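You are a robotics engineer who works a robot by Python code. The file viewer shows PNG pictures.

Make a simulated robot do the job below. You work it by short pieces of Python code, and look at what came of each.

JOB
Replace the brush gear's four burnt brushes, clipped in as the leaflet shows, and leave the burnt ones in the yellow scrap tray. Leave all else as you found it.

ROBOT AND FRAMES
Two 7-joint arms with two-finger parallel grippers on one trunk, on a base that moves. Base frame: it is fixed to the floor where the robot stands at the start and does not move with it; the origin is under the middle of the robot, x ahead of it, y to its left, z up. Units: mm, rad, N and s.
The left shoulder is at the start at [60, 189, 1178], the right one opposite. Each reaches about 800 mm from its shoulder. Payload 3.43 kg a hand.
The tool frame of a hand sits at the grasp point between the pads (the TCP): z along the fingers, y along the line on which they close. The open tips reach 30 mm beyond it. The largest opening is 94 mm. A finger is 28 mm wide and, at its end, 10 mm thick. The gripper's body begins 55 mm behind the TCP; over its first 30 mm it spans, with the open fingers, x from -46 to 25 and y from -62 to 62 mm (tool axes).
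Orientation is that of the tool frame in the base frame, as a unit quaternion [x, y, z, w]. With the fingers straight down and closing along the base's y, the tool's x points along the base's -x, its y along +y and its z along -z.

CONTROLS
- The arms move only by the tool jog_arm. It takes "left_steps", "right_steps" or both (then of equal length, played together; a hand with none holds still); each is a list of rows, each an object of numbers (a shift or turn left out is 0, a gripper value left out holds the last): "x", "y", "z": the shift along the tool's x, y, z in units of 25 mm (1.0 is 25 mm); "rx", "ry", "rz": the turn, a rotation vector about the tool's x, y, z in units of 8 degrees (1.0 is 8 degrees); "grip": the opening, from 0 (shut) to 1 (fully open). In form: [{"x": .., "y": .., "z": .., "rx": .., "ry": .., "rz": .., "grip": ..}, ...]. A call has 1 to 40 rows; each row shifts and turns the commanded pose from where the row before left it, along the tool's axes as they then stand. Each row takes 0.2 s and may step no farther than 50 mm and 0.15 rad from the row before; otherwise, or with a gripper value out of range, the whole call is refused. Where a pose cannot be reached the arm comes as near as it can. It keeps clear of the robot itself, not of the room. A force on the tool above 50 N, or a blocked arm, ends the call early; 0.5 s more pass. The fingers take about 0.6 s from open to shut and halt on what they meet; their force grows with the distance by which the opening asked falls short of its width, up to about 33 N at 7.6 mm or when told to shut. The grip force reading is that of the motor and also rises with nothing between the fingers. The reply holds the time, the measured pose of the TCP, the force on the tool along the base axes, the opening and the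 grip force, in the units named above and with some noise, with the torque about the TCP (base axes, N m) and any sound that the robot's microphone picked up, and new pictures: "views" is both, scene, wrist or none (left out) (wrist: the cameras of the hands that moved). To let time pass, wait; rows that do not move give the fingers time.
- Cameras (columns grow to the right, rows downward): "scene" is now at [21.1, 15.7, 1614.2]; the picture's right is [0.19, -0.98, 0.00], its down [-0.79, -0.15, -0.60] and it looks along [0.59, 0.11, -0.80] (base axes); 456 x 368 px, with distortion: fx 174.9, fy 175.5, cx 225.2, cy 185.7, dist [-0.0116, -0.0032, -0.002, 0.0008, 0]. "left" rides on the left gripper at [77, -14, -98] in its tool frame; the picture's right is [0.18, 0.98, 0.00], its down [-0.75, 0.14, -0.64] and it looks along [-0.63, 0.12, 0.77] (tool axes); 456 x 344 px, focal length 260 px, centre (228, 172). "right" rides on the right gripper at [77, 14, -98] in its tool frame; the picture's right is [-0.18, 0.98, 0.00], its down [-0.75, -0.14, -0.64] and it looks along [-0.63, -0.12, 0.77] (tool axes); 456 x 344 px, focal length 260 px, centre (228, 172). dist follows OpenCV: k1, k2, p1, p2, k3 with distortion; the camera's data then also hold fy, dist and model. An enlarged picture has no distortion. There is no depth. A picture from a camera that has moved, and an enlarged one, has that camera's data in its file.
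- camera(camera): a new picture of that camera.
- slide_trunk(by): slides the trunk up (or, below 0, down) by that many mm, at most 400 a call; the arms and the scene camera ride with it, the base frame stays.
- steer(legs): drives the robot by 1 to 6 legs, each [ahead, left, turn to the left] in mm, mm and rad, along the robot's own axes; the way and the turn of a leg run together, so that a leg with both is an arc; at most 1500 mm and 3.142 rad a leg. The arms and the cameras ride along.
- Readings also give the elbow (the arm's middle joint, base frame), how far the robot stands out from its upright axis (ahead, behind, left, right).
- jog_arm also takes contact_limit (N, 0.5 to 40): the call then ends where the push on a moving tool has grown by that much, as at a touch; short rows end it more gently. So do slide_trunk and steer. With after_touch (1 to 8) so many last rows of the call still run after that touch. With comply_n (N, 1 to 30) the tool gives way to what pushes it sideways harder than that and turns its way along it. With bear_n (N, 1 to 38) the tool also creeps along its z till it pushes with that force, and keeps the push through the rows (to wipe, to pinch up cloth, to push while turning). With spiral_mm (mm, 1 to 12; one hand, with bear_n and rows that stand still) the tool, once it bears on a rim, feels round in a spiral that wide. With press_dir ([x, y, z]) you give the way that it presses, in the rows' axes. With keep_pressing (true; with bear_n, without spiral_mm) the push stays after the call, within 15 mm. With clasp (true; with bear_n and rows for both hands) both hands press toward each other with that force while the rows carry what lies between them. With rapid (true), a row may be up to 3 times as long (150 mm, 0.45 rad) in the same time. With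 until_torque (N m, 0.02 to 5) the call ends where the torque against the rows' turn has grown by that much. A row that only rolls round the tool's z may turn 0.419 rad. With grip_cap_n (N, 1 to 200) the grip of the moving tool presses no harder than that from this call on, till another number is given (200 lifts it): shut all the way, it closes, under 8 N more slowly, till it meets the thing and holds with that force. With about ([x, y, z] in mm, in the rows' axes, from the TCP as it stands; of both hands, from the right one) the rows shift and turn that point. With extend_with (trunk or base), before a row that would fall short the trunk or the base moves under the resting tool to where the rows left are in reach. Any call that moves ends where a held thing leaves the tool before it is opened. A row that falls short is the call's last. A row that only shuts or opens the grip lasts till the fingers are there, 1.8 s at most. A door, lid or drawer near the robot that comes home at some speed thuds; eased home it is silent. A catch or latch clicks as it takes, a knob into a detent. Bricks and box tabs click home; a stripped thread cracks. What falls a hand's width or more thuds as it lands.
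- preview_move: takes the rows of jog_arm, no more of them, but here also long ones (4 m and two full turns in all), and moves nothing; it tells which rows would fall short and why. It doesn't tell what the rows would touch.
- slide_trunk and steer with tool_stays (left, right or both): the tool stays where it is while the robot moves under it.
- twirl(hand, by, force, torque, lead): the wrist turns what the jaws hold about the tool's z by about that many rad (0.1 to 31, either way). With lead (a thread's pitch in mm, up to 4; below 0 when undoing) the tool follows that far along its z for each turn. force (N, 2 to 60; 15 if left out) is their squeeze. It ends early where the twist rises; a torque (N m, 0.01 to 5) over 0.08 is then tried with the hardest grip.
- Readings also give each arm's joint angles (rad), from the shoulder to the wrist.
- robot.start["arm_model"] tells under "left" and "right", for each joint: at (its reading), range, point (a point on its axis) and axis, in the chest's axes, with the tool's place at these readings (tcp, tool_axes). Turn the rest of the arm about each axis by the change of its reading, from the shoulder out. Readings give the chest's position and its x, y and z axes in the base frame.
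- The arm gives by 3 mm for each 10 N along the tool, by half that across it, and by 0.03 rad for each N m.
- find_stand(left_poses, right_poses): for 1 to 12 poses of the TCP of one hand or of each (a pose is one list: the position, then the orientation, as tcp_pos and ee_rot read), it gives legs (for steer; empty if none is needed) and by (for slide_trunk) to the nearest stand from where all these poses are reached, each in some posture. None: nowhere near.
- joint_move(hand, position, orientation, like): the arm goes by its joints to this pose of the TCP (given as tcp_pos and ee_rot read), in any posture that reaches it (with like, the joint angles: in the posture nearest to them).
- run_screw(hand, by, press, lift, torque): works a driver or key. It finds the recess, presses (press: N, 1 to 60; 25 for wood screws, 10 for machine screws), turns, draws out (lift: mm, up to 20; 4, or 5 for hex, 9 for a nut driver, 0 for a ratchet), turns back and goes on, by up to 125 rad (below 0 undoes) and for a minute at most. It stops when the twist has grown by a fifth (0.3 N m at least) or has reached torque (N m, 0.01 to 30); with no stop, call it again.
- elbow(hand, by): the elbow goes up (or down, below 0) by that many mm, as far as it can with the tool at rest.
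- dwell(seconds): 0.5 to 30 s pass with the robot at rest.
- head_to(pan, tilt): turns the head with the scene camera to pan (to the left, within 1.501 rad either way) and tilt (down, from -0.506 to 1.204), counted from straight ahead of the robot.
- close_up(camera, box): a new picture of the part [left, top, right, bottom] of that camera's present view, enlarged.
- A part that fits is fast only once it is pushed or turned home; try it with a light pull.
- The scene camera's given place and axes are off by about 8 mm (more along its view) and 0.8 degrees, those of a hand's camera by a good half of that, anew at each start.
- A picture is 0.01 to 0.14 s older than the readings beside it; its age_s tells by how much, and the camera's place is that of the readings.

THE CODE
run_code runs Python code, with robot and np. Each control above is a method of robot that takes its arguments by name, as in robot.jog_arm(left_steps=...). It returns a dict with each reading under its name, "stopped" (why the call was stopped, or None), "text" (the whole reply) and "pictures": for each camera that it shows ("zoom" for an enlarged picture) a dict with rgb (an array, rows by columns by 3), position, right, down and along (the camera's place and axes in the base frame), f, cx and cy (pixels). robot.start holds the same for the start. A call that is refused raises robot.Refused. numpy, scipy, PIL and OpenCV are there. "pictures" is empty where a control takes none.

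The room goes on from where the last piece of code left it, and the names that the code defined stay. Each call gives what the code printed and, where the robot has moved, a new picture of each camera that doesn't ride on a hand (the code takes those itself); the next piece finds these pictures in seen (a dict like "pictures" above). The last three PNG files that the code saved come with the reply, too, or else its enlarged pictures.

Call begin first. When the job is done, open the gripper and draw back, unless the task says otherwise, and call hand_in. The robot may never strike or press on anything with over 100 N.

Request:
begin()

```text
The code runs in /workdir/runs/start0.
t: 0.0
left_tcp_pos: [391.4, 267.8, 973.6]
left_ee_rot: [0.0, 1.0, 0.0, 0.0]
left_contact_force: [0.3, 0.1, 0.0]
left_wrist_torque: [-0.04, 0.0, 0.01]
left_grip_width: 93.9
left_finger_force: 0.1
left_joint angles: [0.232, 0.398, 0.384, 1.944, 0.0, 0.417, -0.232]
left_elbow: [252.3, 236.4, 1410.8]
right_tcp_pos: [331.2, -112.7, 981.2]
right_ee_rot: [0.0, 1.0, 0.001, -0.001]
right_contact_force: [0.5, -0.2, -0.1]
right_wrist_torque: [0.0, -0.02, 0.01]
right_grip_width: 94.2
right_finger_force: 0.0
right_joint angles: [-0.274, 0.237, 0.445, 2.147, 0.0, 0.312, 0.276]
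right_elbow: [215.5, -144.8, 1433.0]
trunk travel left (down, up): [-750.0, 240.0]
robot x, y, heading: [-1.6, 2.8, 0.001]
stands out: [440.0, 230.0, 330.0, 269.0]
chest position: [2.0, 0.4, 1178.6]
chest axes: [[1.0, 0.0, -0.0014], [0.0, 1.0, -0.0005], [0.0014, 0.0005, 1.0]]
head pan, tilt: [0.187, 0.927]
at 0 s; pictures: scene
```

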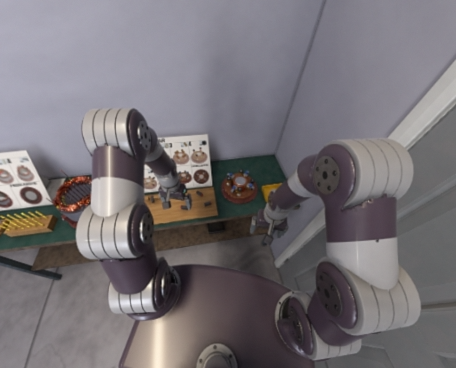

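```python
from PIL import Image
import numpy as np, cv2
def save(p,name,s=1):
    im=Image.fromarray(np.asarray(p['rgb']).astype(np.uint8))
    if s!=1: im=im.resize((int(im.width*s),int(im.height*s)),Image.LANCZOS)
    im.save(name)
print(robot.start.keys())
print(robot.start['arm_model'])
r=robot.close_up(camera='scene',box=[130,120,300,250]); save(r['pictures']['zoom'],'a.png',2)
print(r['text'])
r=robot.camera(camera='left'); save(r['pictures']['left'],'b.png',2)
print({k:v for k,v in r['pictures']['left'].items() if k!='rgb'})
r=robot.camera(camera='right'); save(r['pictures']['right'],'c.png',2)
```

```text
dict_keys(['stopped', 'text', 't', 'left_tcp_pos', 'left_ee_rot', 'left_contact_force', 'left_wrist_torque', 'left_grip_width', 'left_finger_force', 'left_joint angles', 'left_elbow', 'right_tcp_pos', 'right_ee_rot', 'right_contact_force', 'right_wrist_torque', 'right_grip_width', 'right_finger_force', 'right_joint angles', 'right_elbow', 'trunk travel left (down, up)', 'robot x, y, heading', 'stands out', 'chest position', 'chest axes', 'head pan, tilt', 'pictures', 'arm_model'])
{'left': {'at': [0.23283, 0.39776, 0.38327, 1.94377, 0.00017, 0.41661, -0.233], 'range': [[-2.25147, 2.25147], [-0.31416, 2.70526], [-0.45379, 1.65806], [0.03491, 2.56563], [-2.86234, 2.86234], [-2.00713, 0.95993], [-3.00197, 3.00197]], 'point': [[58.5, 188.3, -99.4], [58.4, 188.3, 0.6], [118.0, 202.4, 147.0], [250.6, 233.8, 235.6], [315.7, 249.2, 170.6], [388.4, 266.5, 2.5], [388.5, 266.5, -67.5]], 'axis': [[-0.0014, -0.0005, 1.0], [-0.2307, 0.973, 0.0001], [-0.2307, 0.973, 0.0001], [-0.2307, 0.973, 0.0001], [-0.3952, -0.0938, 0.9138], [-0.2308, 0.973, 0.0001], [-0.0017, -0.0005, 1.0]], 'slides': [False, False, False, False, False, False, False], 'tcp': [388.7, 266.6, -202.5], 'tool_axes':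 [[-1.0, 0.0001, -0.0017], [0.0001, 1.0, 0.0005], [0.0017, 0.0005, -1.0]]}, 'right': {'at': [-0.27471, 0.23702, 0.44506, 2.14623, -0.00035, 0.31276, 0.27506], 'range': [[-2.25147, 2.25147], [-0.31416, 2.70526], [-0.45379, 1.65806], [0.03491, 2.56563], [-2.86234, 2.86234], [-2.00713, 0.95993], [-3.00197, 3.00197]], 'point': [[58.5, -189.3, -99.6], [58.4, -189.4, 0.4], [94.1, -179.3, 154.8], [216.2, -144.9, 256.3], [273.7, -128.7, 184.8], [328.5, -113.3, 9.9], [328.6, -113.2, -60.1]], 'axis': [[0.0014, 0.0005, -1.0], [-0.2713, 0.9625, 0.0001], [-0.2713, 0.9625, 0.0001], [-0.2713, 0.9625, 0.0001], [0.2979, 0.084, -0.9509], [-0.2717, 0.9624, 0.0], [0.0018, 0.0005, -1.0]], 'slides': [False, False, False, False, False, False, False], 'tcp': [328.9, -113.2, -195.1], 'tool_axes': [[-1.0, -0.0001, -0.0018], [-0.0001, 1.0, 0.0005], [0.0018, 0.0005, -1.0]]}}
2.66 times; it has an f, cx and cy of its own
{'position': array([ 314.3,  253.3, 1071.2]), 'right': array([-1.839e-01,  9.829e-01,  2.000e-04]), 'down': array([0.7546, 0.1412, 0.6409]), 'along': array([ 0.6299,  0.118 , -0.7676]), 'f': 260.0, 'cx': 228.0, 'cy': 172.0, 'age_s': 0.123}
at 0 s; pictures: a.png, b.png, c.png
```

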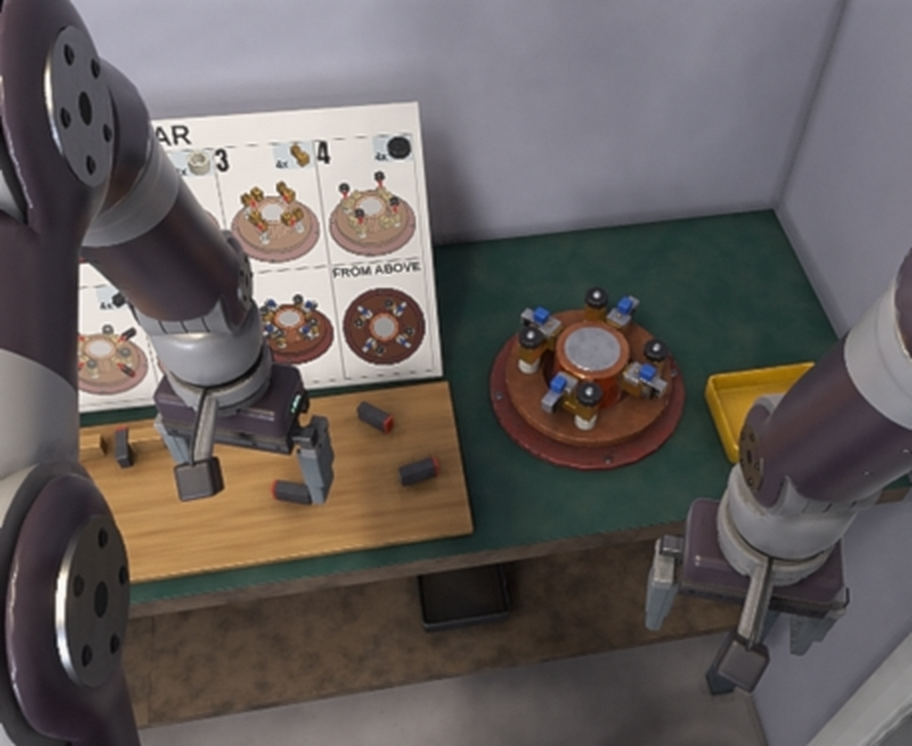

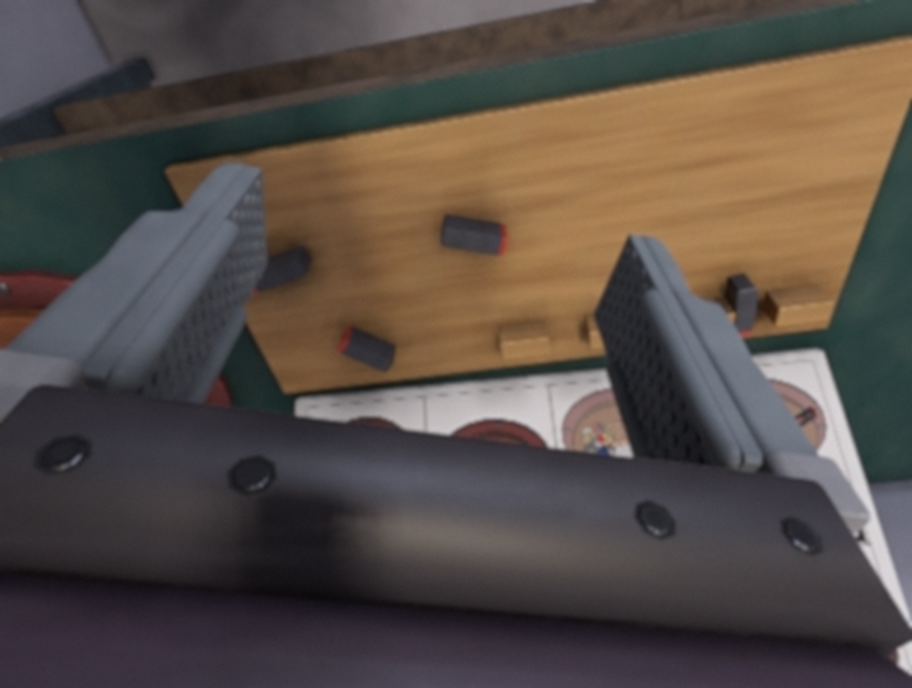

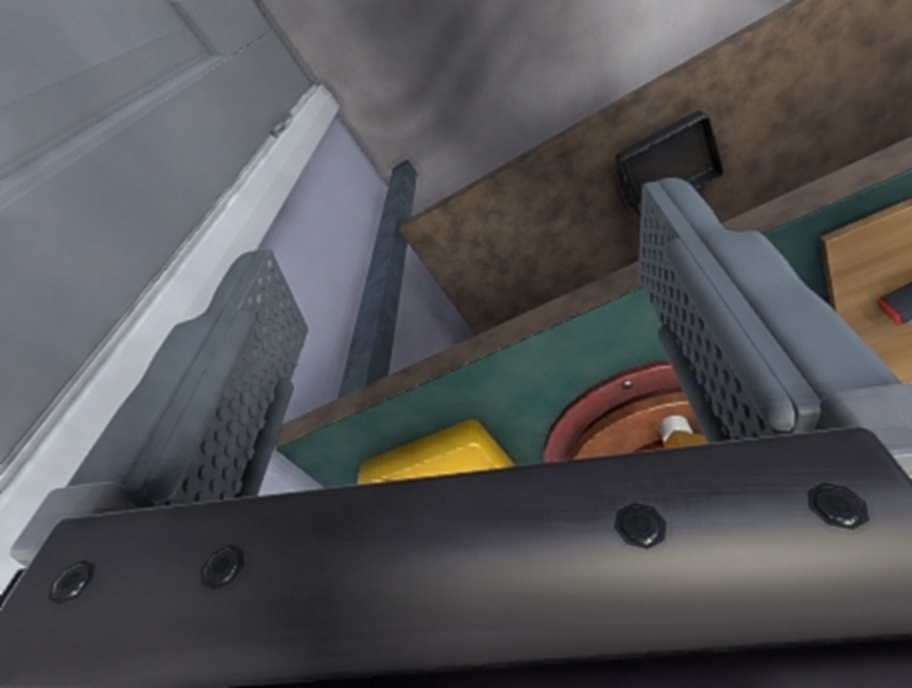

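```python
from scipy.spatial.transform import Rotation as Ro
np.set_printoptions(precision=2,suppress=True,linewidth=160)
S=dict(robot.start)
def upd(r):
    for k,v in r.items():
        if k not in('pictures',): S[k]=v
    return r
def pose(h): return np.array(S[h+'_tcp_pos'],float),Ro.from_quat(S[h+'_ee_rot'])
def rows_to(p0,R0,p1,R1,step=40,ast=0.13,grip=None,n=None):
    d=np.array(p1)-p0; rv=(R0.inv()*R1).as_rotvec()
    if n is None: n=max(1,int(np.ceil(max(np.linalg.norm(d)/step,np.linalg.norm(rv)/ast))))
    rows=[];R=R0
    for i in range(n):
        t=R.inv().apply(d/n)/25; a=rv/n/np.radians(8)
        row=dict(x=t[0],y=t[1],z=t[2],rx=a[0],ry=a[1],rz=a[2])
        row={k:float(v) for k,v in row.items()}
        if grip is not None: row['grip']=float(grip)
        rows.append(row); R=R*Ro.from_rotvec(rv/n)
    return rows
def st(h):
    p,R=pose(h)
    print(h,'p',p,'z',R.apply([0,0,1]),'y',R.apply([0,1,0]),'F',S[h+'_contact_force'],'T',S[h+'_wrist_torque'],'w',S[h+'_grip_width'],'gf',S[h+'_finger_force'],'stop',S.get('stopped'))
def go(h,p=None,R=None,step=40,ast=0.13,grip=None,quiet=False,**kw):
    p0,R0=pose(h)
    if p is None:p=p0
    if R is None:R=R0
    rows=rows_to(p0,R0,np.array(p,float),R,step,ast,grip)
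    while rows:
        r=upd(robot.jog_arm(**{h+'_steps':rows[:40]},**kw)); rows=rows[40:]
        if r['stopped']: print(r['text']); break
    if not quiet: st(h)
    return r
def Rdown(yaw=0,tilt=0):
    # yaw: turn about base z of the fingers-down pose
    return Ro.from_euler('z',yaw,degrees=True)*Ro.from_quat([0,1,0,0])*Ro.from_euler('y',tilt,degrees=True)
r=go('left',[330,520,1020])
print(r['text'])
r=robot.close_up(camera='scene',box=[120,125,220,205]); save(r['pictures']['zoom'],'a.png',2)
```

```text
left p [ 327.8  518.6 1019.8] z [ 0.  0. -1.] y [0. 1. 0.] F [-0.2, 0.0, -0.4] T [-0.04, 0.01, -0.03] w 93.9 gf 0.0 stop None
t: 2.6
left_tcp_pos: [327.8, 518.6, 1019.8]
left_ee_rot: [0.0, 1.0, 0.0, 0.0]
left_contact_force: [-0.2, 0.0, -0.4]
left_wrist_torque: [-0.04, 0.01, -0.03]
left_grip_width: 93.9
left_finger_force: 0.0
left_joint angles: [0.887, 0.539, 0.239, 1.63, -0.002, 0.735, -0.887]
left_elbow: [198.4, 355.8, 1402.4]
right_tcp_pos: [330.5, -110.3, 980.8]
right_ee_rot: [0.0, 1.0, 0.0, -0.001]
right_contact_force: [-0.5, -0.2, 0.5]
right_wrist_torque: [-0.01, -0.01, -0.01]
right_grip_width: 94.2
right_finger_force: 0.0
right_joint angles: [-0.274, 0.237, 0.443, 2.145, 0.0, 0.316, 0.274]
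right_elbow: [215.5, -144.8, 1433.0]
left joints allow a turn about the tool's z of: [2.094, -3.84]
trunk travel left (down, up): [-750.0, 240.0]
robot x, y, heading: [-1.6, 2.8, 0.001]
stands out: [383.0, 230.0, 581.0, 268.0]
chest position: [1.7, 0.6, 1177.5]
chest axes: [[1.0, 0.0, -0.0011], [0.0, 1.0, -0.0011], [0.0011, 0.0011, 1.0]]
head pan, tilt: [0.187, 0.927]
at 3 s; pictures: scene, a.png
```

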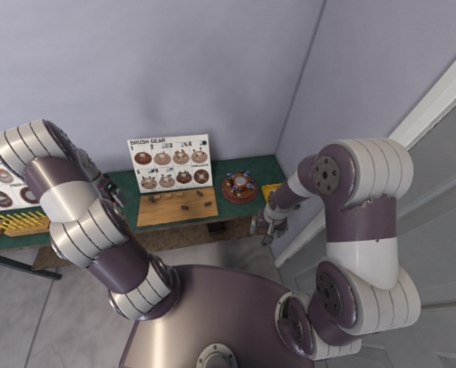

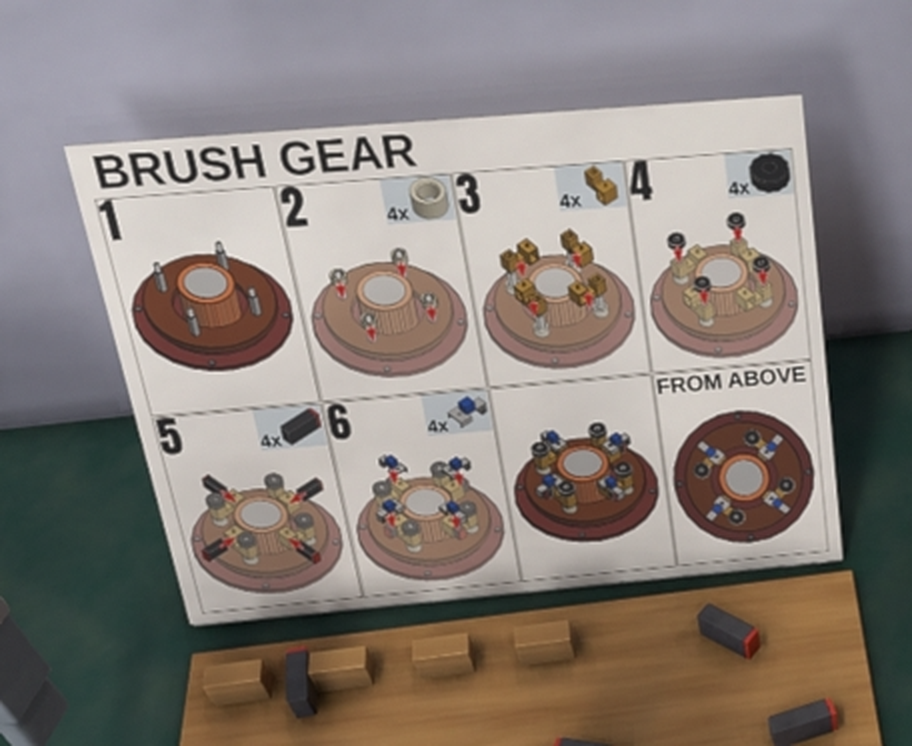

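```python
r=robot.close_up(camera='scene',box=[135,164,180,194]); save(r['pictures']['zoom'],'a.png',2.5);print(r['text'])
r=robot.close_up(camera='scene',box=[172,160,217,190]); save(r['pictures']['zoom'],'b.png',2.5)
r=robot.close_up(camera='scene',box=[215,163,270,208]); save(r['pictures']['zoom'],'c.png',2.5)
```

```text
10.05 times; it has an f, cx and cy of its own
at 3 s; pictures: a.png, b.png, c.png
```

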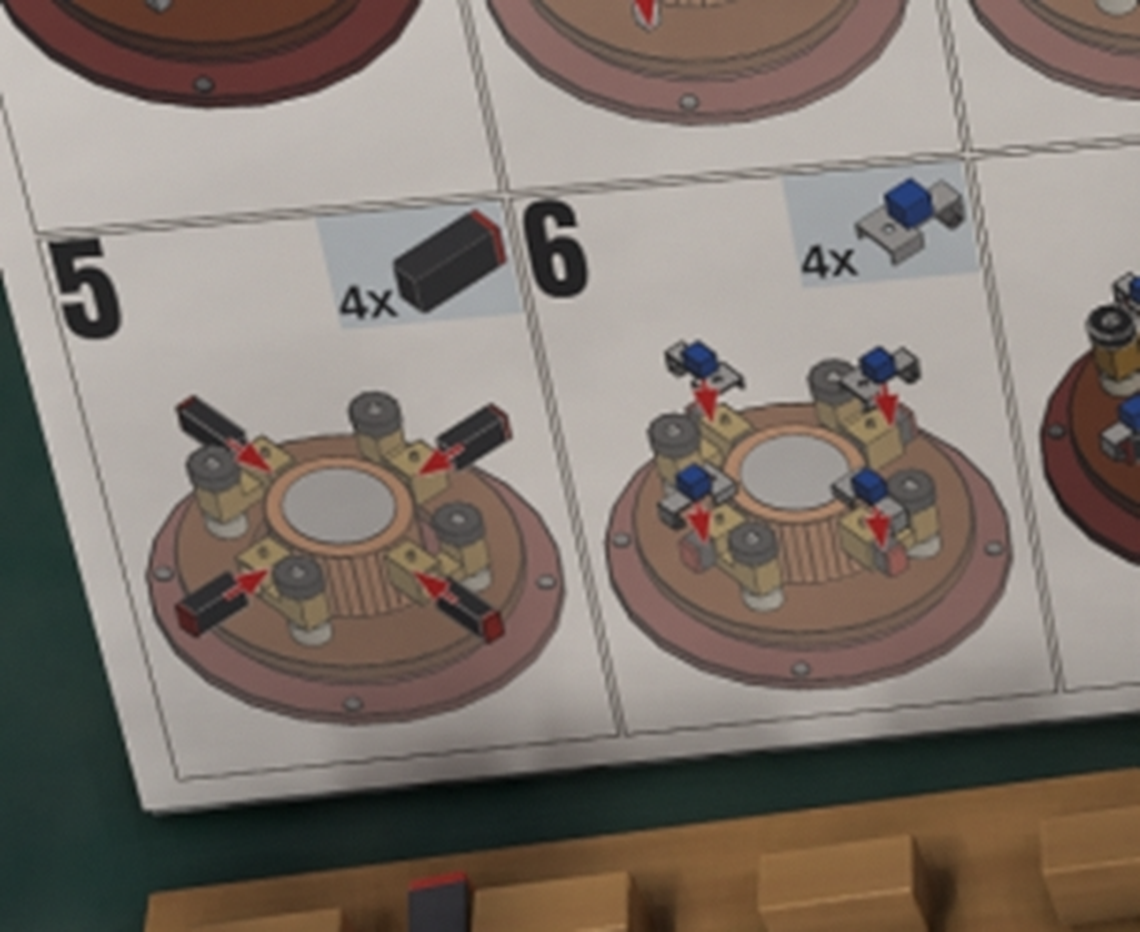

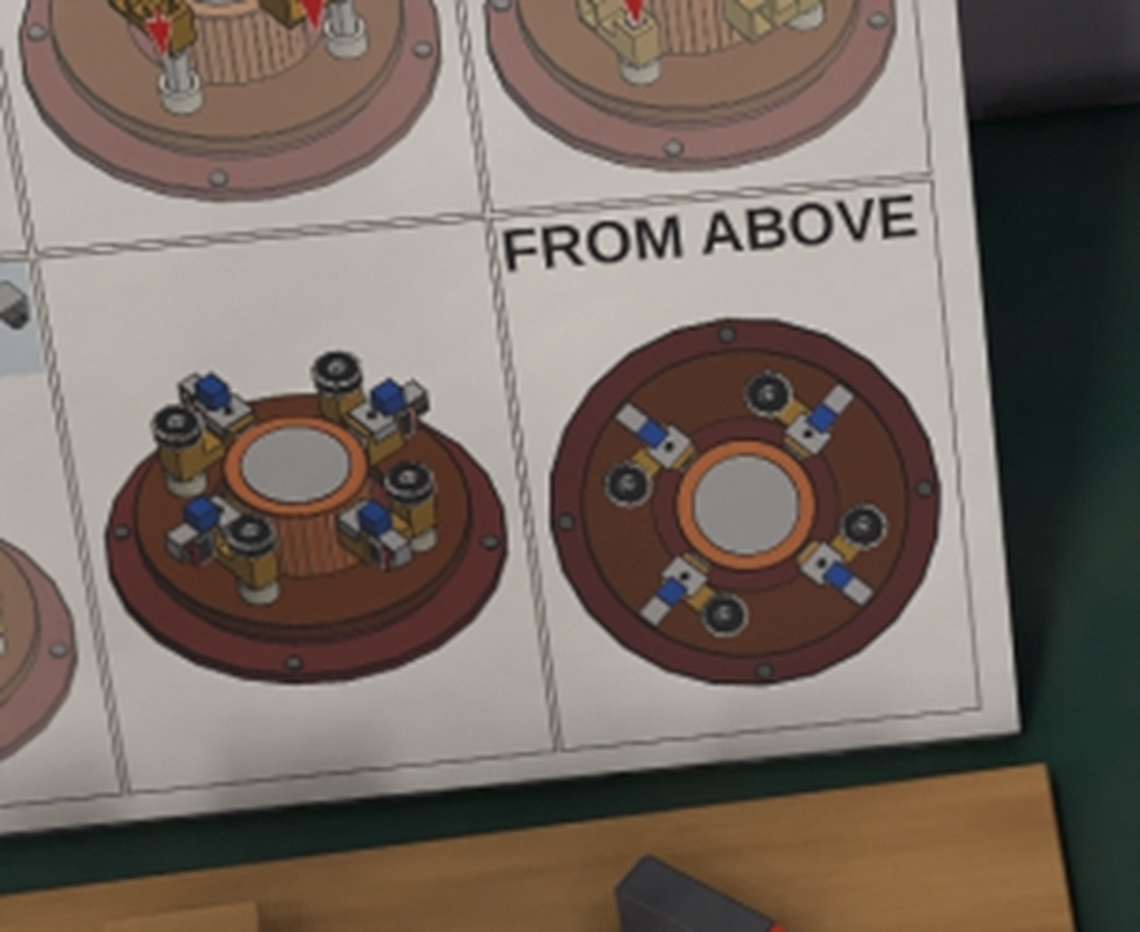

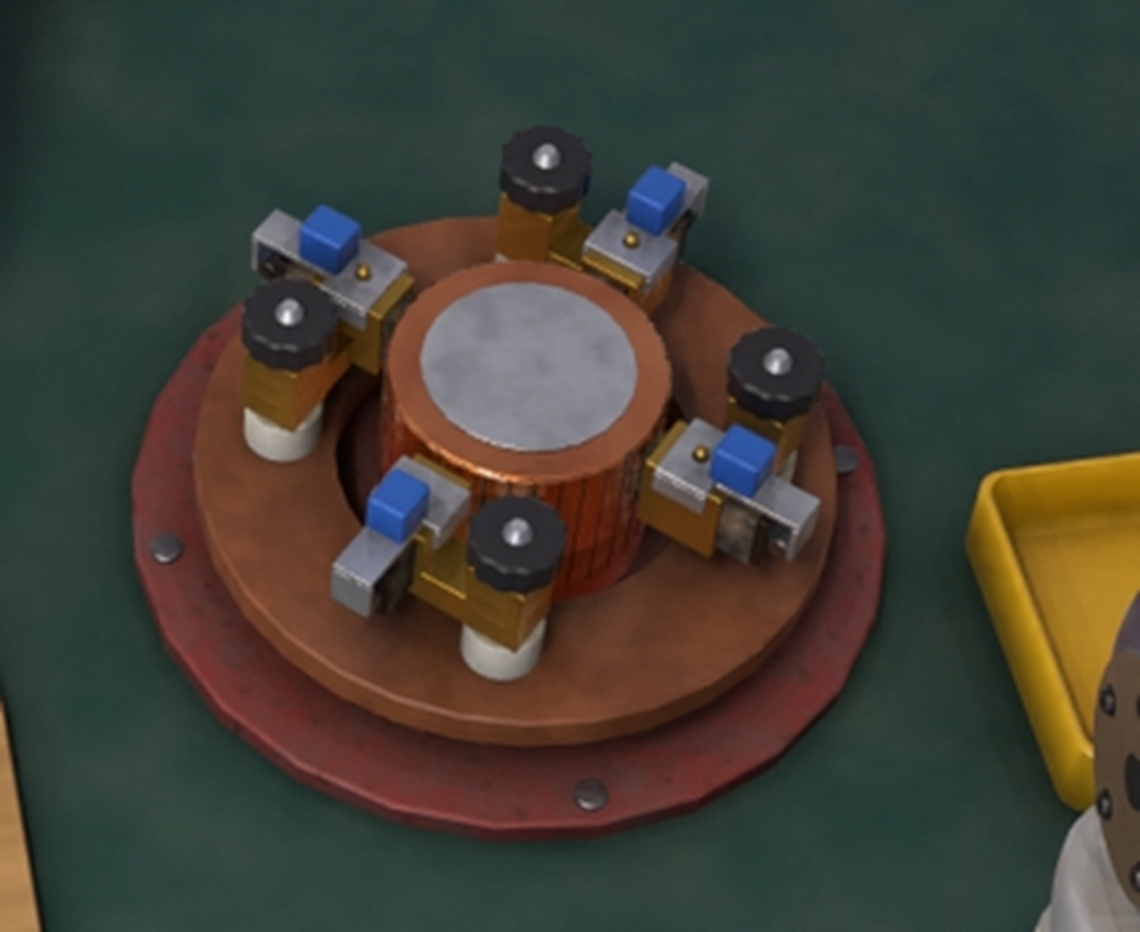

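```python
def ray(p,u,v):
    d=np.array(p['along'])+np.array(p['right'])*(u-p['cx'])/p['f']+np.array(p['down'])*(v-p['cy'])/p.get('fy',p['f'])
    return np.array(p['position'],float),d/np.linalg.norm(d)
def onz(p,u,v,z):
    o,d=ray(p,u,v); return o+d*(z-o[2])/d[2]
def proj(p,X):
    X=np.atleast_2d(X)-np.array(p['position']); z=X@np.array(p['along'])
    return np.stack([p['cx']+p['f']*(X@np.array(p['right']))/z,p['cy']+p.get('fy',p['f'])*(X@np.array(p['down']))/z],-1)
def tri(rays):
    A=np.zeros((3,3));b=np.zeros(3)
    for o,d in rays:
        M=np.eye(3)-np.outer(d,d);A+=M;b+=M@o
    X=np.linalg.solve(A,b)
    return X,[float(np.linalg.norm(np.cross(X-o,d))) for o,d in rays]
z1=robot.close_up(camera='scene',box=[130,120,300,250])['pictures']['zoom']
print({k:v for k,v in z1.items() if k!='rgb'}, z1['rgb'].shape)
L0=dict(position=[314.3,253.3,1071.2],right=[-.1839,.9829,.0002],down=[.7546,.1412,.6409],along=[.6299,.118,-.7676],f=260,cx=228,cy=172)
for a,b in [((474,234),(294,491)),((366,348),(375,416)),((168,166),(472,532)),((286,392),(447,382))]:
    print(tri([ray(L0,a[0]/2,a[1]/2),ray(z1,b[0]/2,b[1]/2)]))
save(z1,'a.png',2.5)
```

```text
{'position': array([  20.7,   16.7, 1614.2]), 'right': array([ 0.19, -0.98,  0.  ]), 'down': array([-0.79, -0.15, -0.6 ]), 'along': array([ 0.59,  0.11, -0.8 ]), 'f': 466.0, 'cx': 255.7, 'cy': 187.4, 'age_s': 0.116} (373, 456, 3)
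(array([385.79, 273.72, 916.74]), [6.978684431105368, 6.978684431105331])
(array([497.44, 240.16, 864.28]), [1.7214531849560621, 1.7214531849561245])
(array([430.14, 130.  , 810.72]), [8.209241950870975, 8.209241950870979])
(array([576.1 , 188.63, 828.69]), [1.398038894113787, 1.3980388941138315])
at 3 s; pictures: a.png
```

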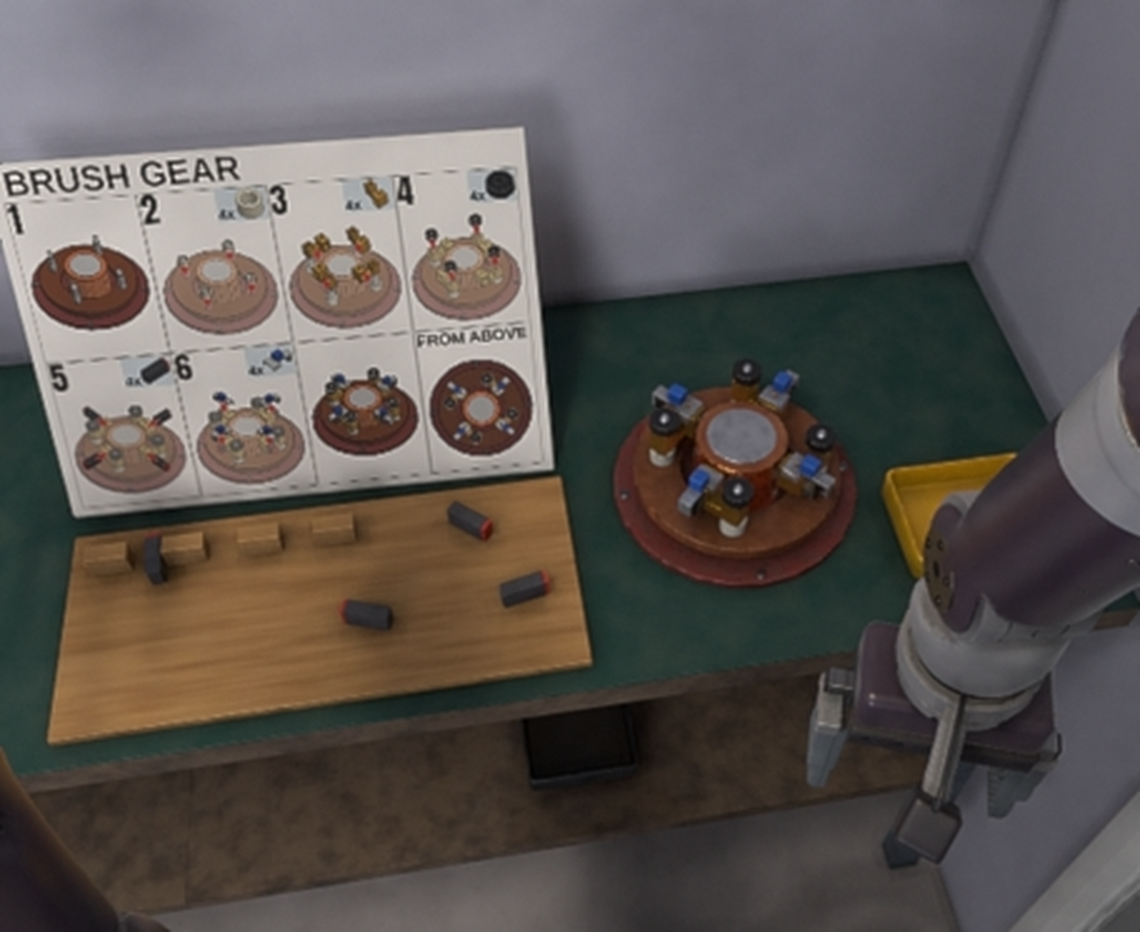

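```python
for z in (800,830,860): print(onz(z1,741/2.5,436/2.5,z+70), onz(z1,590/2.5,665/2.5,z),onz(z1,50/2.5,742/2.5,z),onz(z1,968/2.5,262/2.5,z))
P={}
def shot(h,name,box=None,s=2,file=None):
    if box is None: r=robot.camera(camera=h); p=r['pictures'][h]
    else: r=robot.close_up(camera=h,box=[float(b) for b in box]); p=r['pictures']['zoom']
    p=dict(p); p['cam']=h
    if h!='scene':
        p['tcp'],p['R']=pose(h)
    P[name]=p
    if file: save(p,file,s)
    return p
go('right',[450,-20,1050],Rdown(0))
p=shot('right','r1',file='a.png')
```

```text
[616.91  43.89 870.  ] [426.31 131.21 800.  ] [289.9  511.77 800.  ] [ 937.58 -148.42  800.  ]
[592.87  42.79 900.  ] [411.36 126.99 830.  ] [279.98 493.53 830.  ] [ 903.8  -142.33  830.  ]
[568.84  41.69 930.  ] [396.42 122.78 860.  ] [270.07 475.29 860.  ] [ 870.02 -136.25  860.  ]
right p [ 449.3  -22.6 1049.9] z [-0.  0. -1.] y [0. 1. 0.] F [-0.2, 0.3, 0.4] T [0.0, -0.03, -0.03] w 94.2 gf 0.1 stop None
at 5 s; pictures: scene, a.png
```

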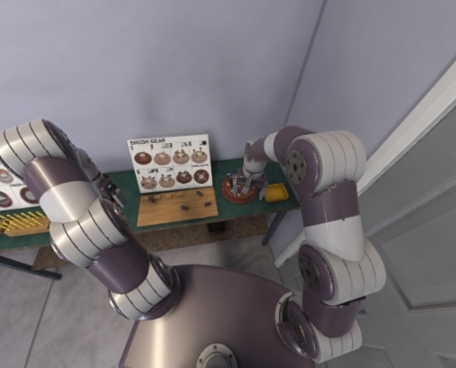

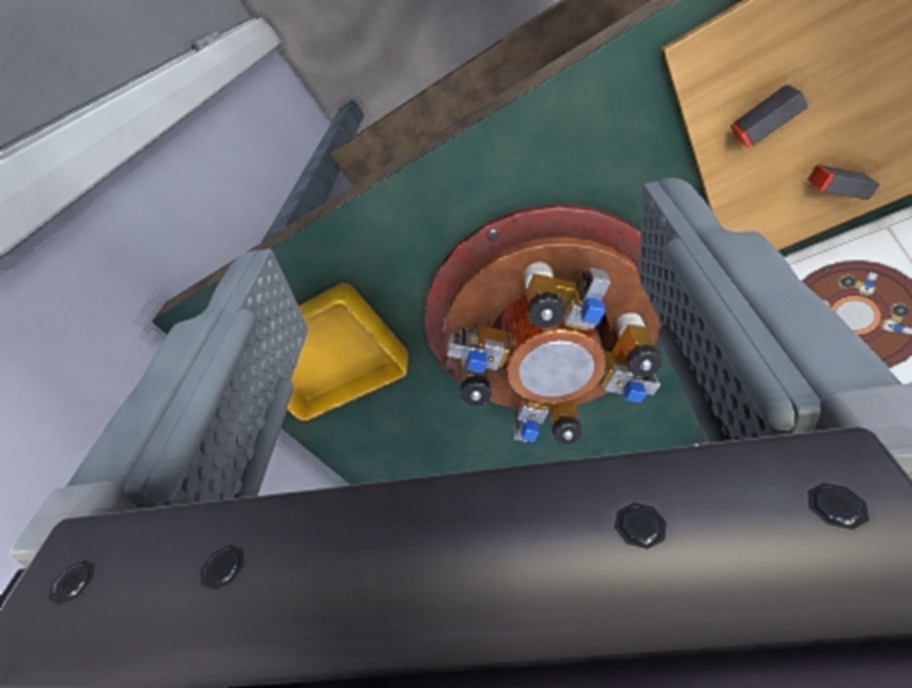

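```python
print(tri([ray(P['r1'],557/2,368/2),ray(z1,741/2.5,436/2.5)]))
print(tri([ray(P['r1'],665/2,48/2),ray(z1,590/2.5,665/2.5)]))
go('right',[560,-90,1050],Rdown(70))
p=shot('right','r2',file='a.png')
print(S['right_joint angles'])
```

```text
(array([601.13,  28.7 , 899.83]), [15.584893032006148, 15.584893032006251])
(array([493.  , 148.3 , 662.11]), [2.8220958128864946, 2.822095812886451])
right p [ 542.1  -80.6 1050.6] z [ 0.01 -0.   -1.  ] y [-0.86  0.51 -0.01] F [-0.1, -0.7, 0.6] T [0.04, -0.01, 0.0] w 94.2 gf 0.1 stop None
[-0.222, 0.724, 0.119, 1.333, -0.002, 0.951, -0.82]
at 7 s; pictures: scene, a.png
```

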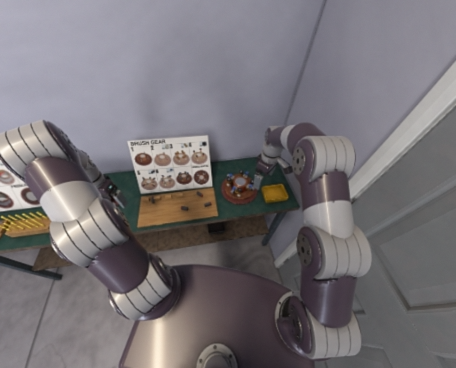

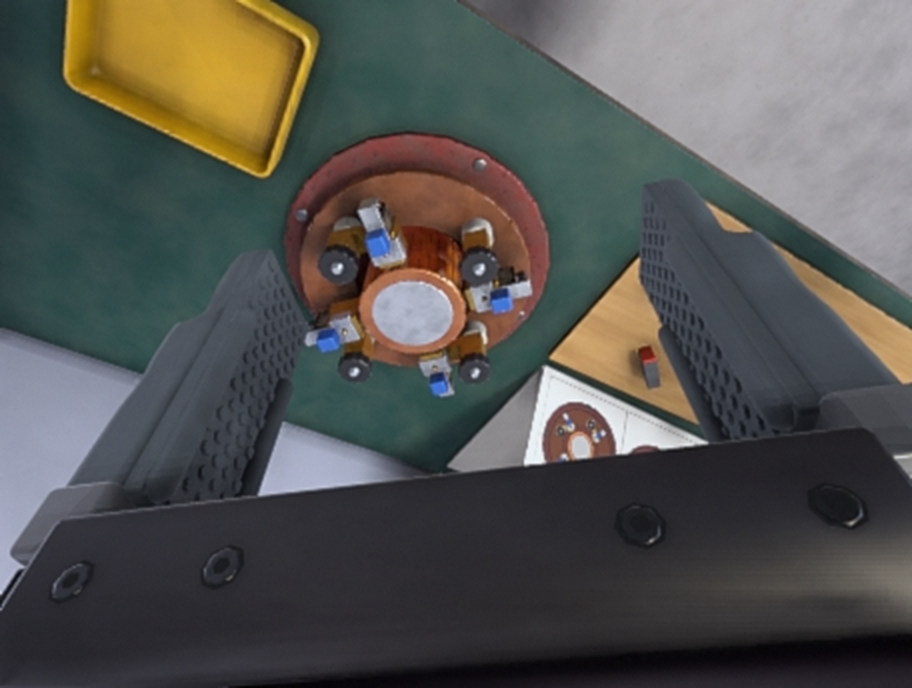

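```python
print(S['text'])
print(tri([ray(P['r1'],557/2,368/2),ray(P['r2'],413/2,311/2)]))
print('screw',tri([ray(P['r1'],492/2,234/2),ray(P['r2'],479/2,164/2)]))
print('brush',tri([ray(P['r1'],821/2,179/2),ray(P['r2'],647/2,354/2)]))
r=upd(robot.dwell(seconds=0.5)); st('right')
```

```text
t: 7.0
left_tcp_pos: [327.3, 518.9, 1020.1]
left_ee_rot: [0.0, 1.0, 0.0, 0.0]
left_contact_force: [-0.7, -1.2, -0.7]
left_wrist_torque: [-0.03, 0.0, 0.03]
left_grip_width: 93.9
left_finger_force: 0.1
left_joint angles: [0.89, 0.546, 0.246, 1.634, 0.0, 0.717, -0.89]
left_elbow: [196.7, 358.0, 1405.8]
right_tcp_pos: [542.1, -80.6, 1050.6]
right_ee_rot: [-0.497, 0.868, -0.003, 0.005]
right_contact_force: [-0.1, -0.7, 0.6]
right_wrist_torque: [0.04, -0.01, 0.0]
right_grip_width: 94.2
right_finger_force: 0.1
right_joint angles: [-0.222, 0.724, 0.119, 1.333, -0.002, 0.951, -0.82]
right_elbow: [299.7, -135.7, 1382.3]
right hand out of reach, approached as far as the arm can: row 9 (row 9: joint 3, 6 at its end (1 is at the shoulder); short by 7.0 mm and 0.07 rad)
right joints allow a turn about the tool's z of: [3.84, -2.094]
trunk travel left (down, up): [-750.0, 240.0]
robot x, y, heading: [-1.6, 2.8, 0.001]
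stands out: [603.0, 230.0, 581.0, 266.0]
chest position: [1.7, 1.8, 1185.6]
chest axes: [[1.0, 0.0, -0.0017], [0.0, 1.0, -0.0013], [0.0017, 0.0013, 1.0]]
head pan, tilt: [0.187, 0.927]
(array([675.97,  20.09, 827.59]), [2.1009739873701805, 2.1009739873701934])
screw (array([577.58, -16.84, 765.59]), [1.0506509513540947, 1.050650951354031])
brush (array([570.63, 226.85, 777.06]), [1.6689845684308988, 1.668984568431096])
right p [ 542.4  -80.6 1050.6] z [ 0.01  0.   -1.  ] y [-0.86  0.51 -0.01] F [-0.4, 1.0, -0.6] T [0.0, 0.0, 0.01] w 94.2 gf 0.0 stop None
at 8 s; pictures: scene
```

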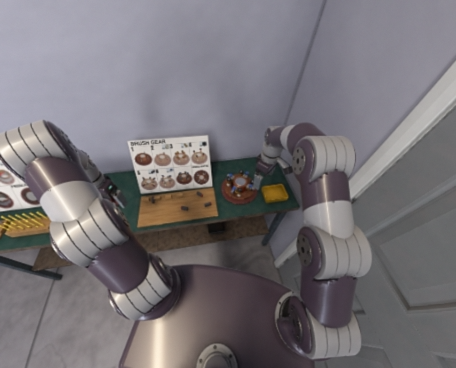

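```python
go('right',[400,-130,1000],Rdown(150))
p=shot('right','rb',file='a.png')
print(S['text'])
```

```text
right p [ 399.9 -129.3 1000.9] z [ 0.  0. -1.] y [-0.49 -0.87 -0.  ] F [0.2, 0.1, -0.4] T [0.03, 0.03, -0.02] w 94.2 gf 0.0 stop None
t: 10.6
left_tcp_pos: [329.6, 519.1, 1019.9]
left_ee_rot: [0.0, 1.0, 0.0, 0.0]
left_contact_force: [0.9, 0.7, -0.4]
left_wrist_torque: [-0.03, -0.04, 0.01]
left_grip_width: 93.9
left_finger_force: 0.0
left_joint angles: [0.888, 0.548, 0.244, 1.63, 0.0, 0.719, -0.888]
left_elbow: [199.0, 361.3, 1405.5]
right_tcp_pos: [399.9, -129.3, 1000.9]
right_ee_rot: [0.967, -0.256, 0.002, -0.002]
right_contact_force: [0.2, 0.1, -0.4]
right_wrist_torque: [0.03, 0.03, -0.02]
right_grip_width: 94.2
right_finger_force: 0.0
right_joint angles: [-0.168, 0.344, 0.393, 1.918, 0.005, 0.482, -2.457]
right_elbow: [244.3, -158.6, 1426.3]
right joints allow a turn about the tool's z of: [5.411, -0.524]
trunk travel left (down, up): [-757.0, 233.0]
robot x, y, heading: [-1.6, 2.8, 0.001]
stands out: [486.0, 230.0, 581.0, 263.0]
chest position: [1.3, 1.1, 1184.5]
chest axes: [[1.0, 0.0, -0.0012], [0.0, 1.0, -0.0011], [0.0012, 0.0011, 1.0]]
head pan, tilt: [0.187, 0.927]
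at 11 s; pictures: scene, a.png
```

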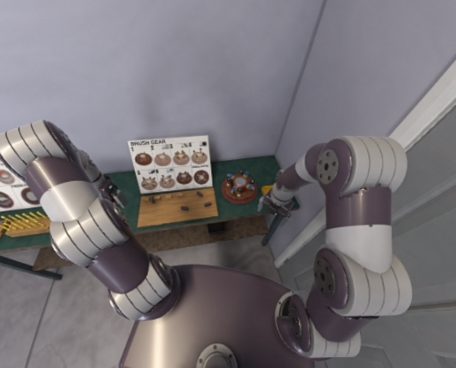

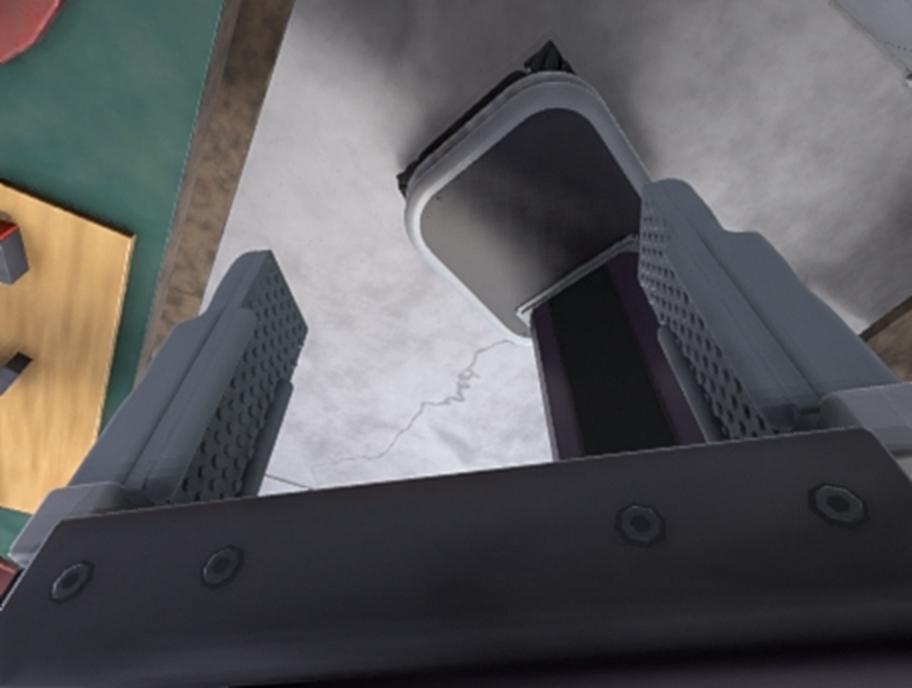

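```python
p=P['rb']
for z in (0,100,200,300):
    print(z,onz(p,550/2,42/2,z),onz(p,398/2,178/2,z),onz(p,545/2,72/2,z),onz(p,407/2,205/2,z))
print('edge',onz(p,224/2,0,755),onz(p,135/2,385/2,755), 'board',onz(p,133/2,237/2,762))
for z in (100,200,300):print('shelf',onz(p,295/2,0,z),onz(p,205/2,300/2,z))
print('wall',onz(P['r1'],160/2,320/2,755),onz(P['r1'],345/2,485/2,755), 'edge',onz(P['r1'],160/2,320/2,755),onz(P['r1'],680/2,0,755))
```

```text
0 [ 205.15 -190.78    0.  ] [201.71 205.46   0.  ] [ 169.19 -155.36   -0.  ] [143.93 233.83   0.  ]
100 [ 228.31 -189.89  100.  ] [225.19 170.24 100.  ] [ 195.63 -157.69  100.  ] [172.68 196.02 100.  ]
200 [ 251.48 -189.    200.  ] [248.66 135.02 200.  ] [ 222.07 -160.03  200.  ] [201.42 158.21 200.  ]
300 [ 274.64 -188.11  300.  ] [272.14  99.8  300.  ] [ 248.51 -162.37  300.  ] [230.16 120.4  300.  ]
edge [513.61 -58.1  755.  ] [395.17 261.23 755.  ] board [472.4  112.68 762.  ]
shelf [543.54  89.93 100.  ] [306.87 719.81 100.  ]
shelf [535.09  62.76 200.  ] [322.15 629.47 200.  ]
shelf [526.64  35.59 300.  ] [337.44 539.14 300.  ]
wall [ 616.28 -339.26  755.  ] [ 901.52 -250.25  755.  ] edge [ 616.28 -339.26  755.  ] [442.76 123.96 755.  ]
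at 11 s; pictures: none, as the robot has not moved
```

```python
go('right',[350,-150,1000],Rdown(0))
go('left',[330,350,1000],Rdown(0))
r=upd(robot.steer(legs=[[0,0,np.radians(20.3)],[160,-160,0]]))
print(r['text'])
```

```text
right p [ 351.2 -149.1  998.3] z [-0.   -0.01 -1.  ] y [ 0.01  1.   -0.01] F [0.3, 0.2, -0.3] T [0.02, 0.01, -0.01] w 94.2 gf 0.1 stop None
left p [ 327.7  348.2 1000.8] z [-0.  0. -1.] y [-0.  1.  0.] F [-0.1, 0.0, 0.3] T [0.01, -0.01, -0.01] w 93.9 gf 0.1 stop None
t: 19.3
left_tcp_pos: [396.5, 339.5, 1001.3]
left_ee_rot: [-0.175, 0.985, 0.001, -0.002]
left_contact_force: [1.1, 0.1, 0.5]
left_wrist_torque: [0.0, 0.01, 0.01]
left_grip_width: 93.9
left_finger_force: 0.0
left_joint angles: [0.543, 0.243, 0.407, 2.053, 0.0, 0.438, -0.545]
left_elbow: [301.0, 227.8, 1439.0]
right_tcp_pos: [590.1, -120.7, 997.3]
right_ee_rot: [-0.174, 0.985, -0.001, -0.003]
right_contact_force: [0.2, 0.2, 0.4]
right_wrist_torque: [0.0, 0.01, -0.02]
right_grip_width: 94.2
right_finger_force: 0.1
right_joint angles: [-0.136, 0.178, 0.468, 2.084, -0.01, 0.412, 0.147]
right_elbow: [462.1, -185.0, 1439.9]
trunk travel left (down, up): [-749.0, 241.0]
robot x, y, heading: [205.6, -98.9, 0.348]
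stands out: [400.0, 260.0, 407.0, 266.0]
chest position: [212.6, -98.7, 1176.7]
chest axes: [[0.9393, 0.3431, -0.0048], [-0.3431, 0.9393, 0.003], [0.0055, -0.0012, 1.0]]
head pan, tilt: [0.187, 0.927]
at 19 s; pictures: scene
```

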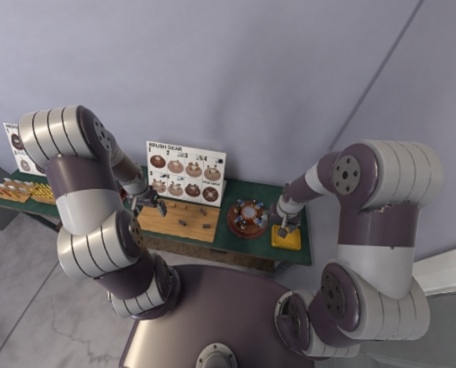

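```python
H=20.3
def B(u,v,z): c,s=np.cos(np.radians(H)),np.sin(np.radians(H)); return np.array([u*c-v*s,u*s+v*c,z])
def UV(p): c,s=np.cos(np.radians(H)),np.sin(np.radians(H)); return np.array([p[0]*c+p[1]*s,-p[0]*s+p[1]*c,p[2]])
def dirv(a): return np.array([np.cos(np.radians(a)),np.sin(np.radians(a)),0])
def yaw_of(R): x=-R.apply([1,0,0]); return np.degrees(np.arctan2(x[1],x[0]))
G=np.array([676,20,828.])
go('right',B(470,-370,980),Rdown(H))
go('left',G+[0,0,110]-30*dirv(0),Rdown(0))
print(S['text'])
p=shot('left','l0',file='a.png')
def boxat(h,X,half):
    p=robot.camera(camera=h)['pictures'][h]; c=proj(p,X)[0]
    W,Hh=p['rgb'].shape[1],p['rgb'].shape[0]
    hw,hh=half,half*Hh/W
    cx=min(max(c[0],hw),W-hw);cy=min(max(c[1],hh),Hh-hh)
    return [cx-hw,cy-hh,cx+hw,cy+hh]
p=shot('left','lz0',box=boxat('left',G,110),file='b.png',s=2.5)
print({k:v for k,v in p.items() if k!='rgb'})
```

```text
right p [ 564.7 -179.   981.1] z [ 0.01 -0.   -1.  ] y [-0.34  0.94 -0.  ] F [-0.8, -0.2, -0.1] T [-0.03, 0.01, 0.0] w 94.2 gf 0.1 stop None
left p [646.2  19.5 937.6] z [-0. -0. -1.] y [-0.  1.  0.] F [0.5, -0.2, 0.1] T [0.02, 0.02, 0.02] w 93.9 gf 0.1 stop None
t: 24.0
left_tcp_pos: [646.2, 19.5, 937.6]
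left_ee_rot: [-0.002, 1.0, 0.0, -0.001]
left_contact_force: [0.5, -0.2, 0.1]
left_wrist_torque: [0.02, 0.02, 0.02]
left_grip_width: 93.9
left_finger_force: 0.1
left_joint angles: [-0.532, 0.763, 0.295, 1.442, -0.003, 0.641, 0.187]
left_elbow: [457.7, 54.9, 1339.4]
right_tcp_pos: [566.7, -181.6, 982.4]
right_ee_rot: [-0.173, 0.985, -0.001, 0.003]
right_contact_force: [0.5, -0.4, -0.1]
right_wrist_torque: [0.04, 0.02, 0.02]
right_grip_width: 94.2
right_finger_force: 0.1
right_joint angles: [0.051, 0.112, 0.546, 2.217, -0.007, 0.262, -0.042]
right_elbow: [465.1, -211.6, 1439.5]
left joints allow a turn about the tool's z of: [3.142, -2.793]
trunk travel left (down, up): [-749.0, 241.0]
robot x, y, heading: [204.4, -96.5, 0.349]
stands out: [508.0, 260.0, 278.0, 265.0]
chest position: [208.7, -98.1, 1176.4]
chest axes: [[0.9393, 0.3431, -0.0015], [-0.3431, 0.9393, 0.0007], [0.0017, -0.0002, 1.0]]
head pan, tilt: [0.187, 0.927]
{'position': array([ 568. ,    3.9, 1035.3]), 'right': array([-0.19,  0.98,  0.  ]), 'down': array([0.75, 0.14, 0.64]), 'along': array([ 0.63,  0.12, -0.77]), 'f': 538.8, 'cx': 239.0, 'cy': 287.6, 'age_s': 0.121, 'cam': 'left', 'tcp': array([646.2,  19.5, 937.6]), 'R': Rotation.from_matrix(array([[-1., -0., -0.],
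                            [-0.,  1., -0.],
                            [ 0.,  0., -1.]]))}
at 24 s; pictures: scene, a.png, b.png
```

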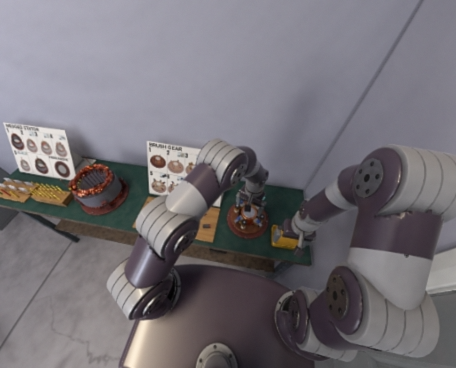

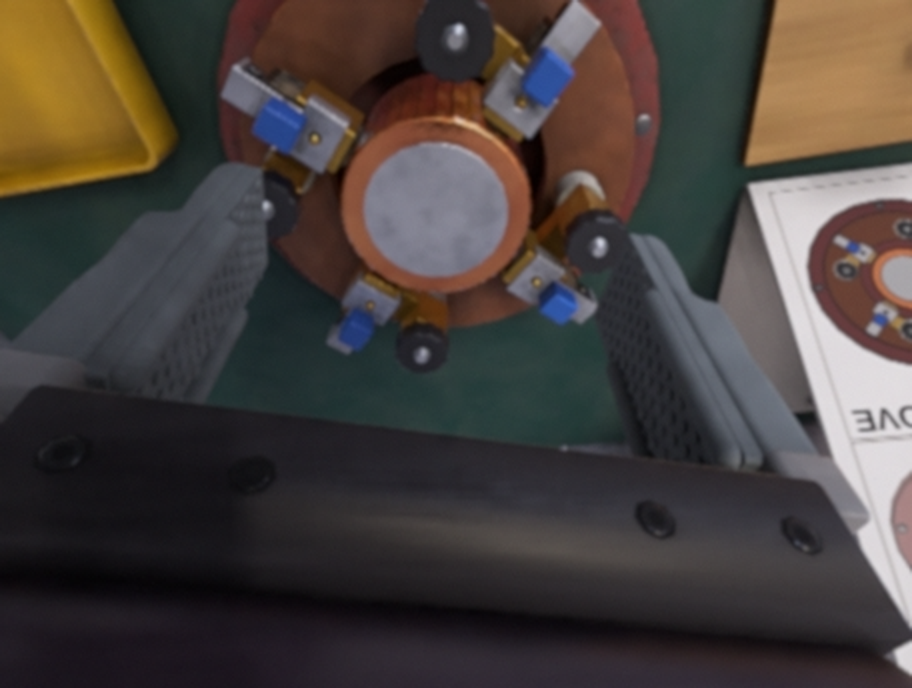

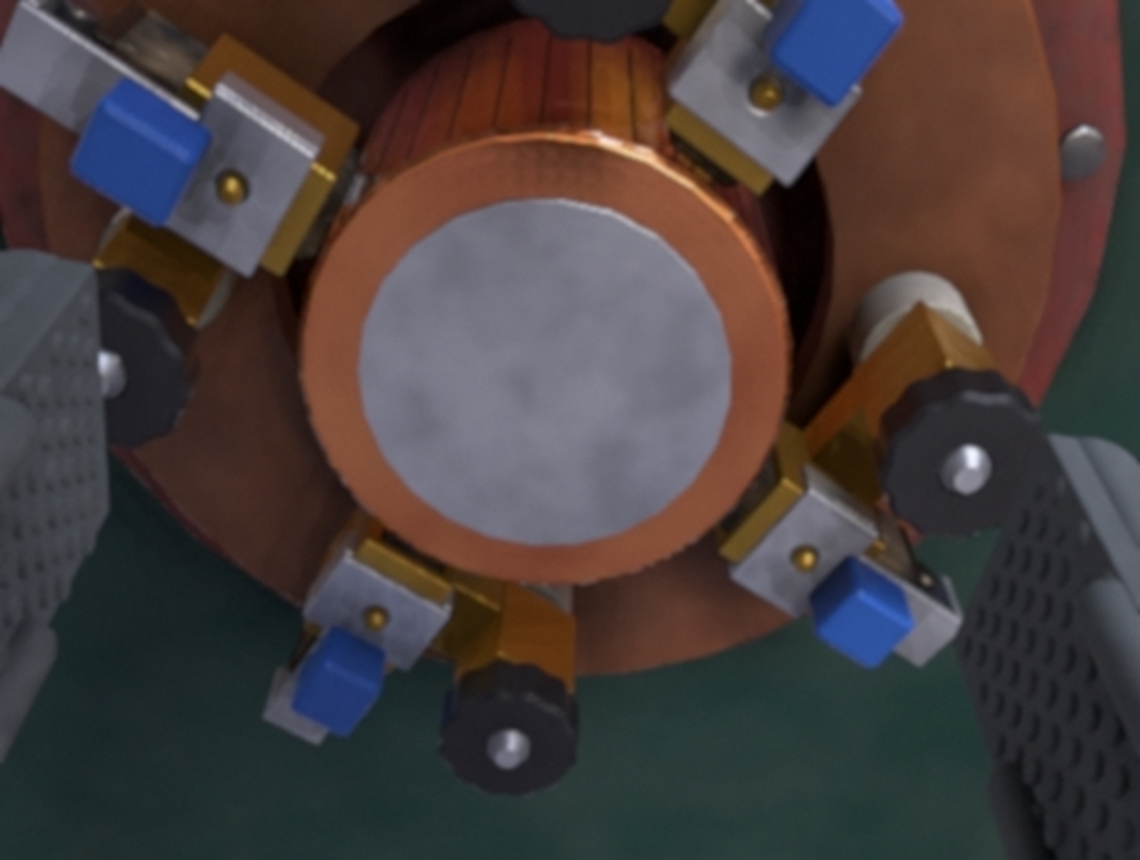

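```python
def gofine(h,p=None,R=None,tol=0.7,**kw):
    r=go(h,p,R,quiet=True,**kw)
    if 'out of reach' in r['text']: print('OUT OF REACH',[l for l in r['text'].split('\n') if 'reach' in l])
    return r
def avgpose(h,n=1):
    upd(robot.dwell(seconds=0.5))
views=[(0,950,60),(-50,950,55),(-110,950,55),(-30,915,25),(50,915,25),(60,960,65),(120,950,55),(100,915,25)]
ims=[]
for i,(yaw,z,off) in enumerate(views):
    gofine('left',np.array([G[0],G[1],z])-off*dirv(yaw),Rdown(yaw))
    avgpose('left')
    p=shot('left',f'lc{i}',box=boxat('left',G,130))
    ims.append(p['rgb']); st('left')
def mosaic(ims,file,cols=3,s=1):
    h=max(i.shape[0] for i in ims);w=max(i.shape[1] for i in ims)
    rows=(len(ims)+cols-1)//cols
    M=np.zeros((rows*h,cols*w,3),np.uint8)
    for k,i in enumerate(ims): M[k//cols*h:k//cols*h+i.shape[0],k%cols*w:k%cols*w+i.shape[1]]=i
    save({'rgb':M},file,s)
mosaic(ims,'a.png')
```

```text
left p [616.   21.7 949.6] z [ 0.  0. -1.] y [0. 1. 0.] F [-0.1, 0.3, 0.2] T [0.03, 0.0, -0.01] w 93.9 gf 0.1 stop None
left p [642.2  61.3 950.7] z [-0.  0. -1.] y [0.77 0.64 0.  ] F [0.3, -1.5, -0.8] T [0.01, 0.01, 0.0] w 93.9 gf 0.1 stop None
left p [695.1  70.6 950.9] z [ 0. -0. -1.] y [ 0.94 -0.34  0.  ] F [-0.7, -0.1, -0.6] T [0.0, -0.01, 0.01] w 93.9 gf 0.1 stop None
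left p [653.3  33.3 912.2] z [ 0. -0. -1.] y [0.5  0.86 0.  ] F [-0.5, 0.0, 0.5] T [-0.02, 0.0, 0.0] w 93.9 gf 0.1 stop None
left p [660.8  -0.  917.8] z [-0.01  0.   -1.  ] y [-0.76  0.64  0.01] F [0.2, 0.1, -0.5] T [0.03, -0.03, 0.04] w 93.9 gf 0.0 stop None
left p [642.7 -36.8 959.4] z [ 0.01 -0.   -1.  ] y [-0.87  0.5  -0.01] F [0.5, 0.2, -0.5] T [0.01, 0.0, 0.01] w 93.9 gf 0.1 stop None
left p [704.6 -27.4 949.3] z [-0.01  0.   -1.  ] y [-0.87 -0.5   0.01] F [-0.2, -0.3, -0.9] T [-0.03, 0.01, 0.01] w 93.9 gf 0.1 stop None
left p [679.5  -4.5 915.9] z [ 0.01  0.   -1.  ] y [-0.98 -0.17 -0.01] F [0.0, -0.3, -0.3] T [-0.01, -0.01, -0.02] w 93.9 gf 0.0 stop None
at 43 s; pictures: scene, a.png
```

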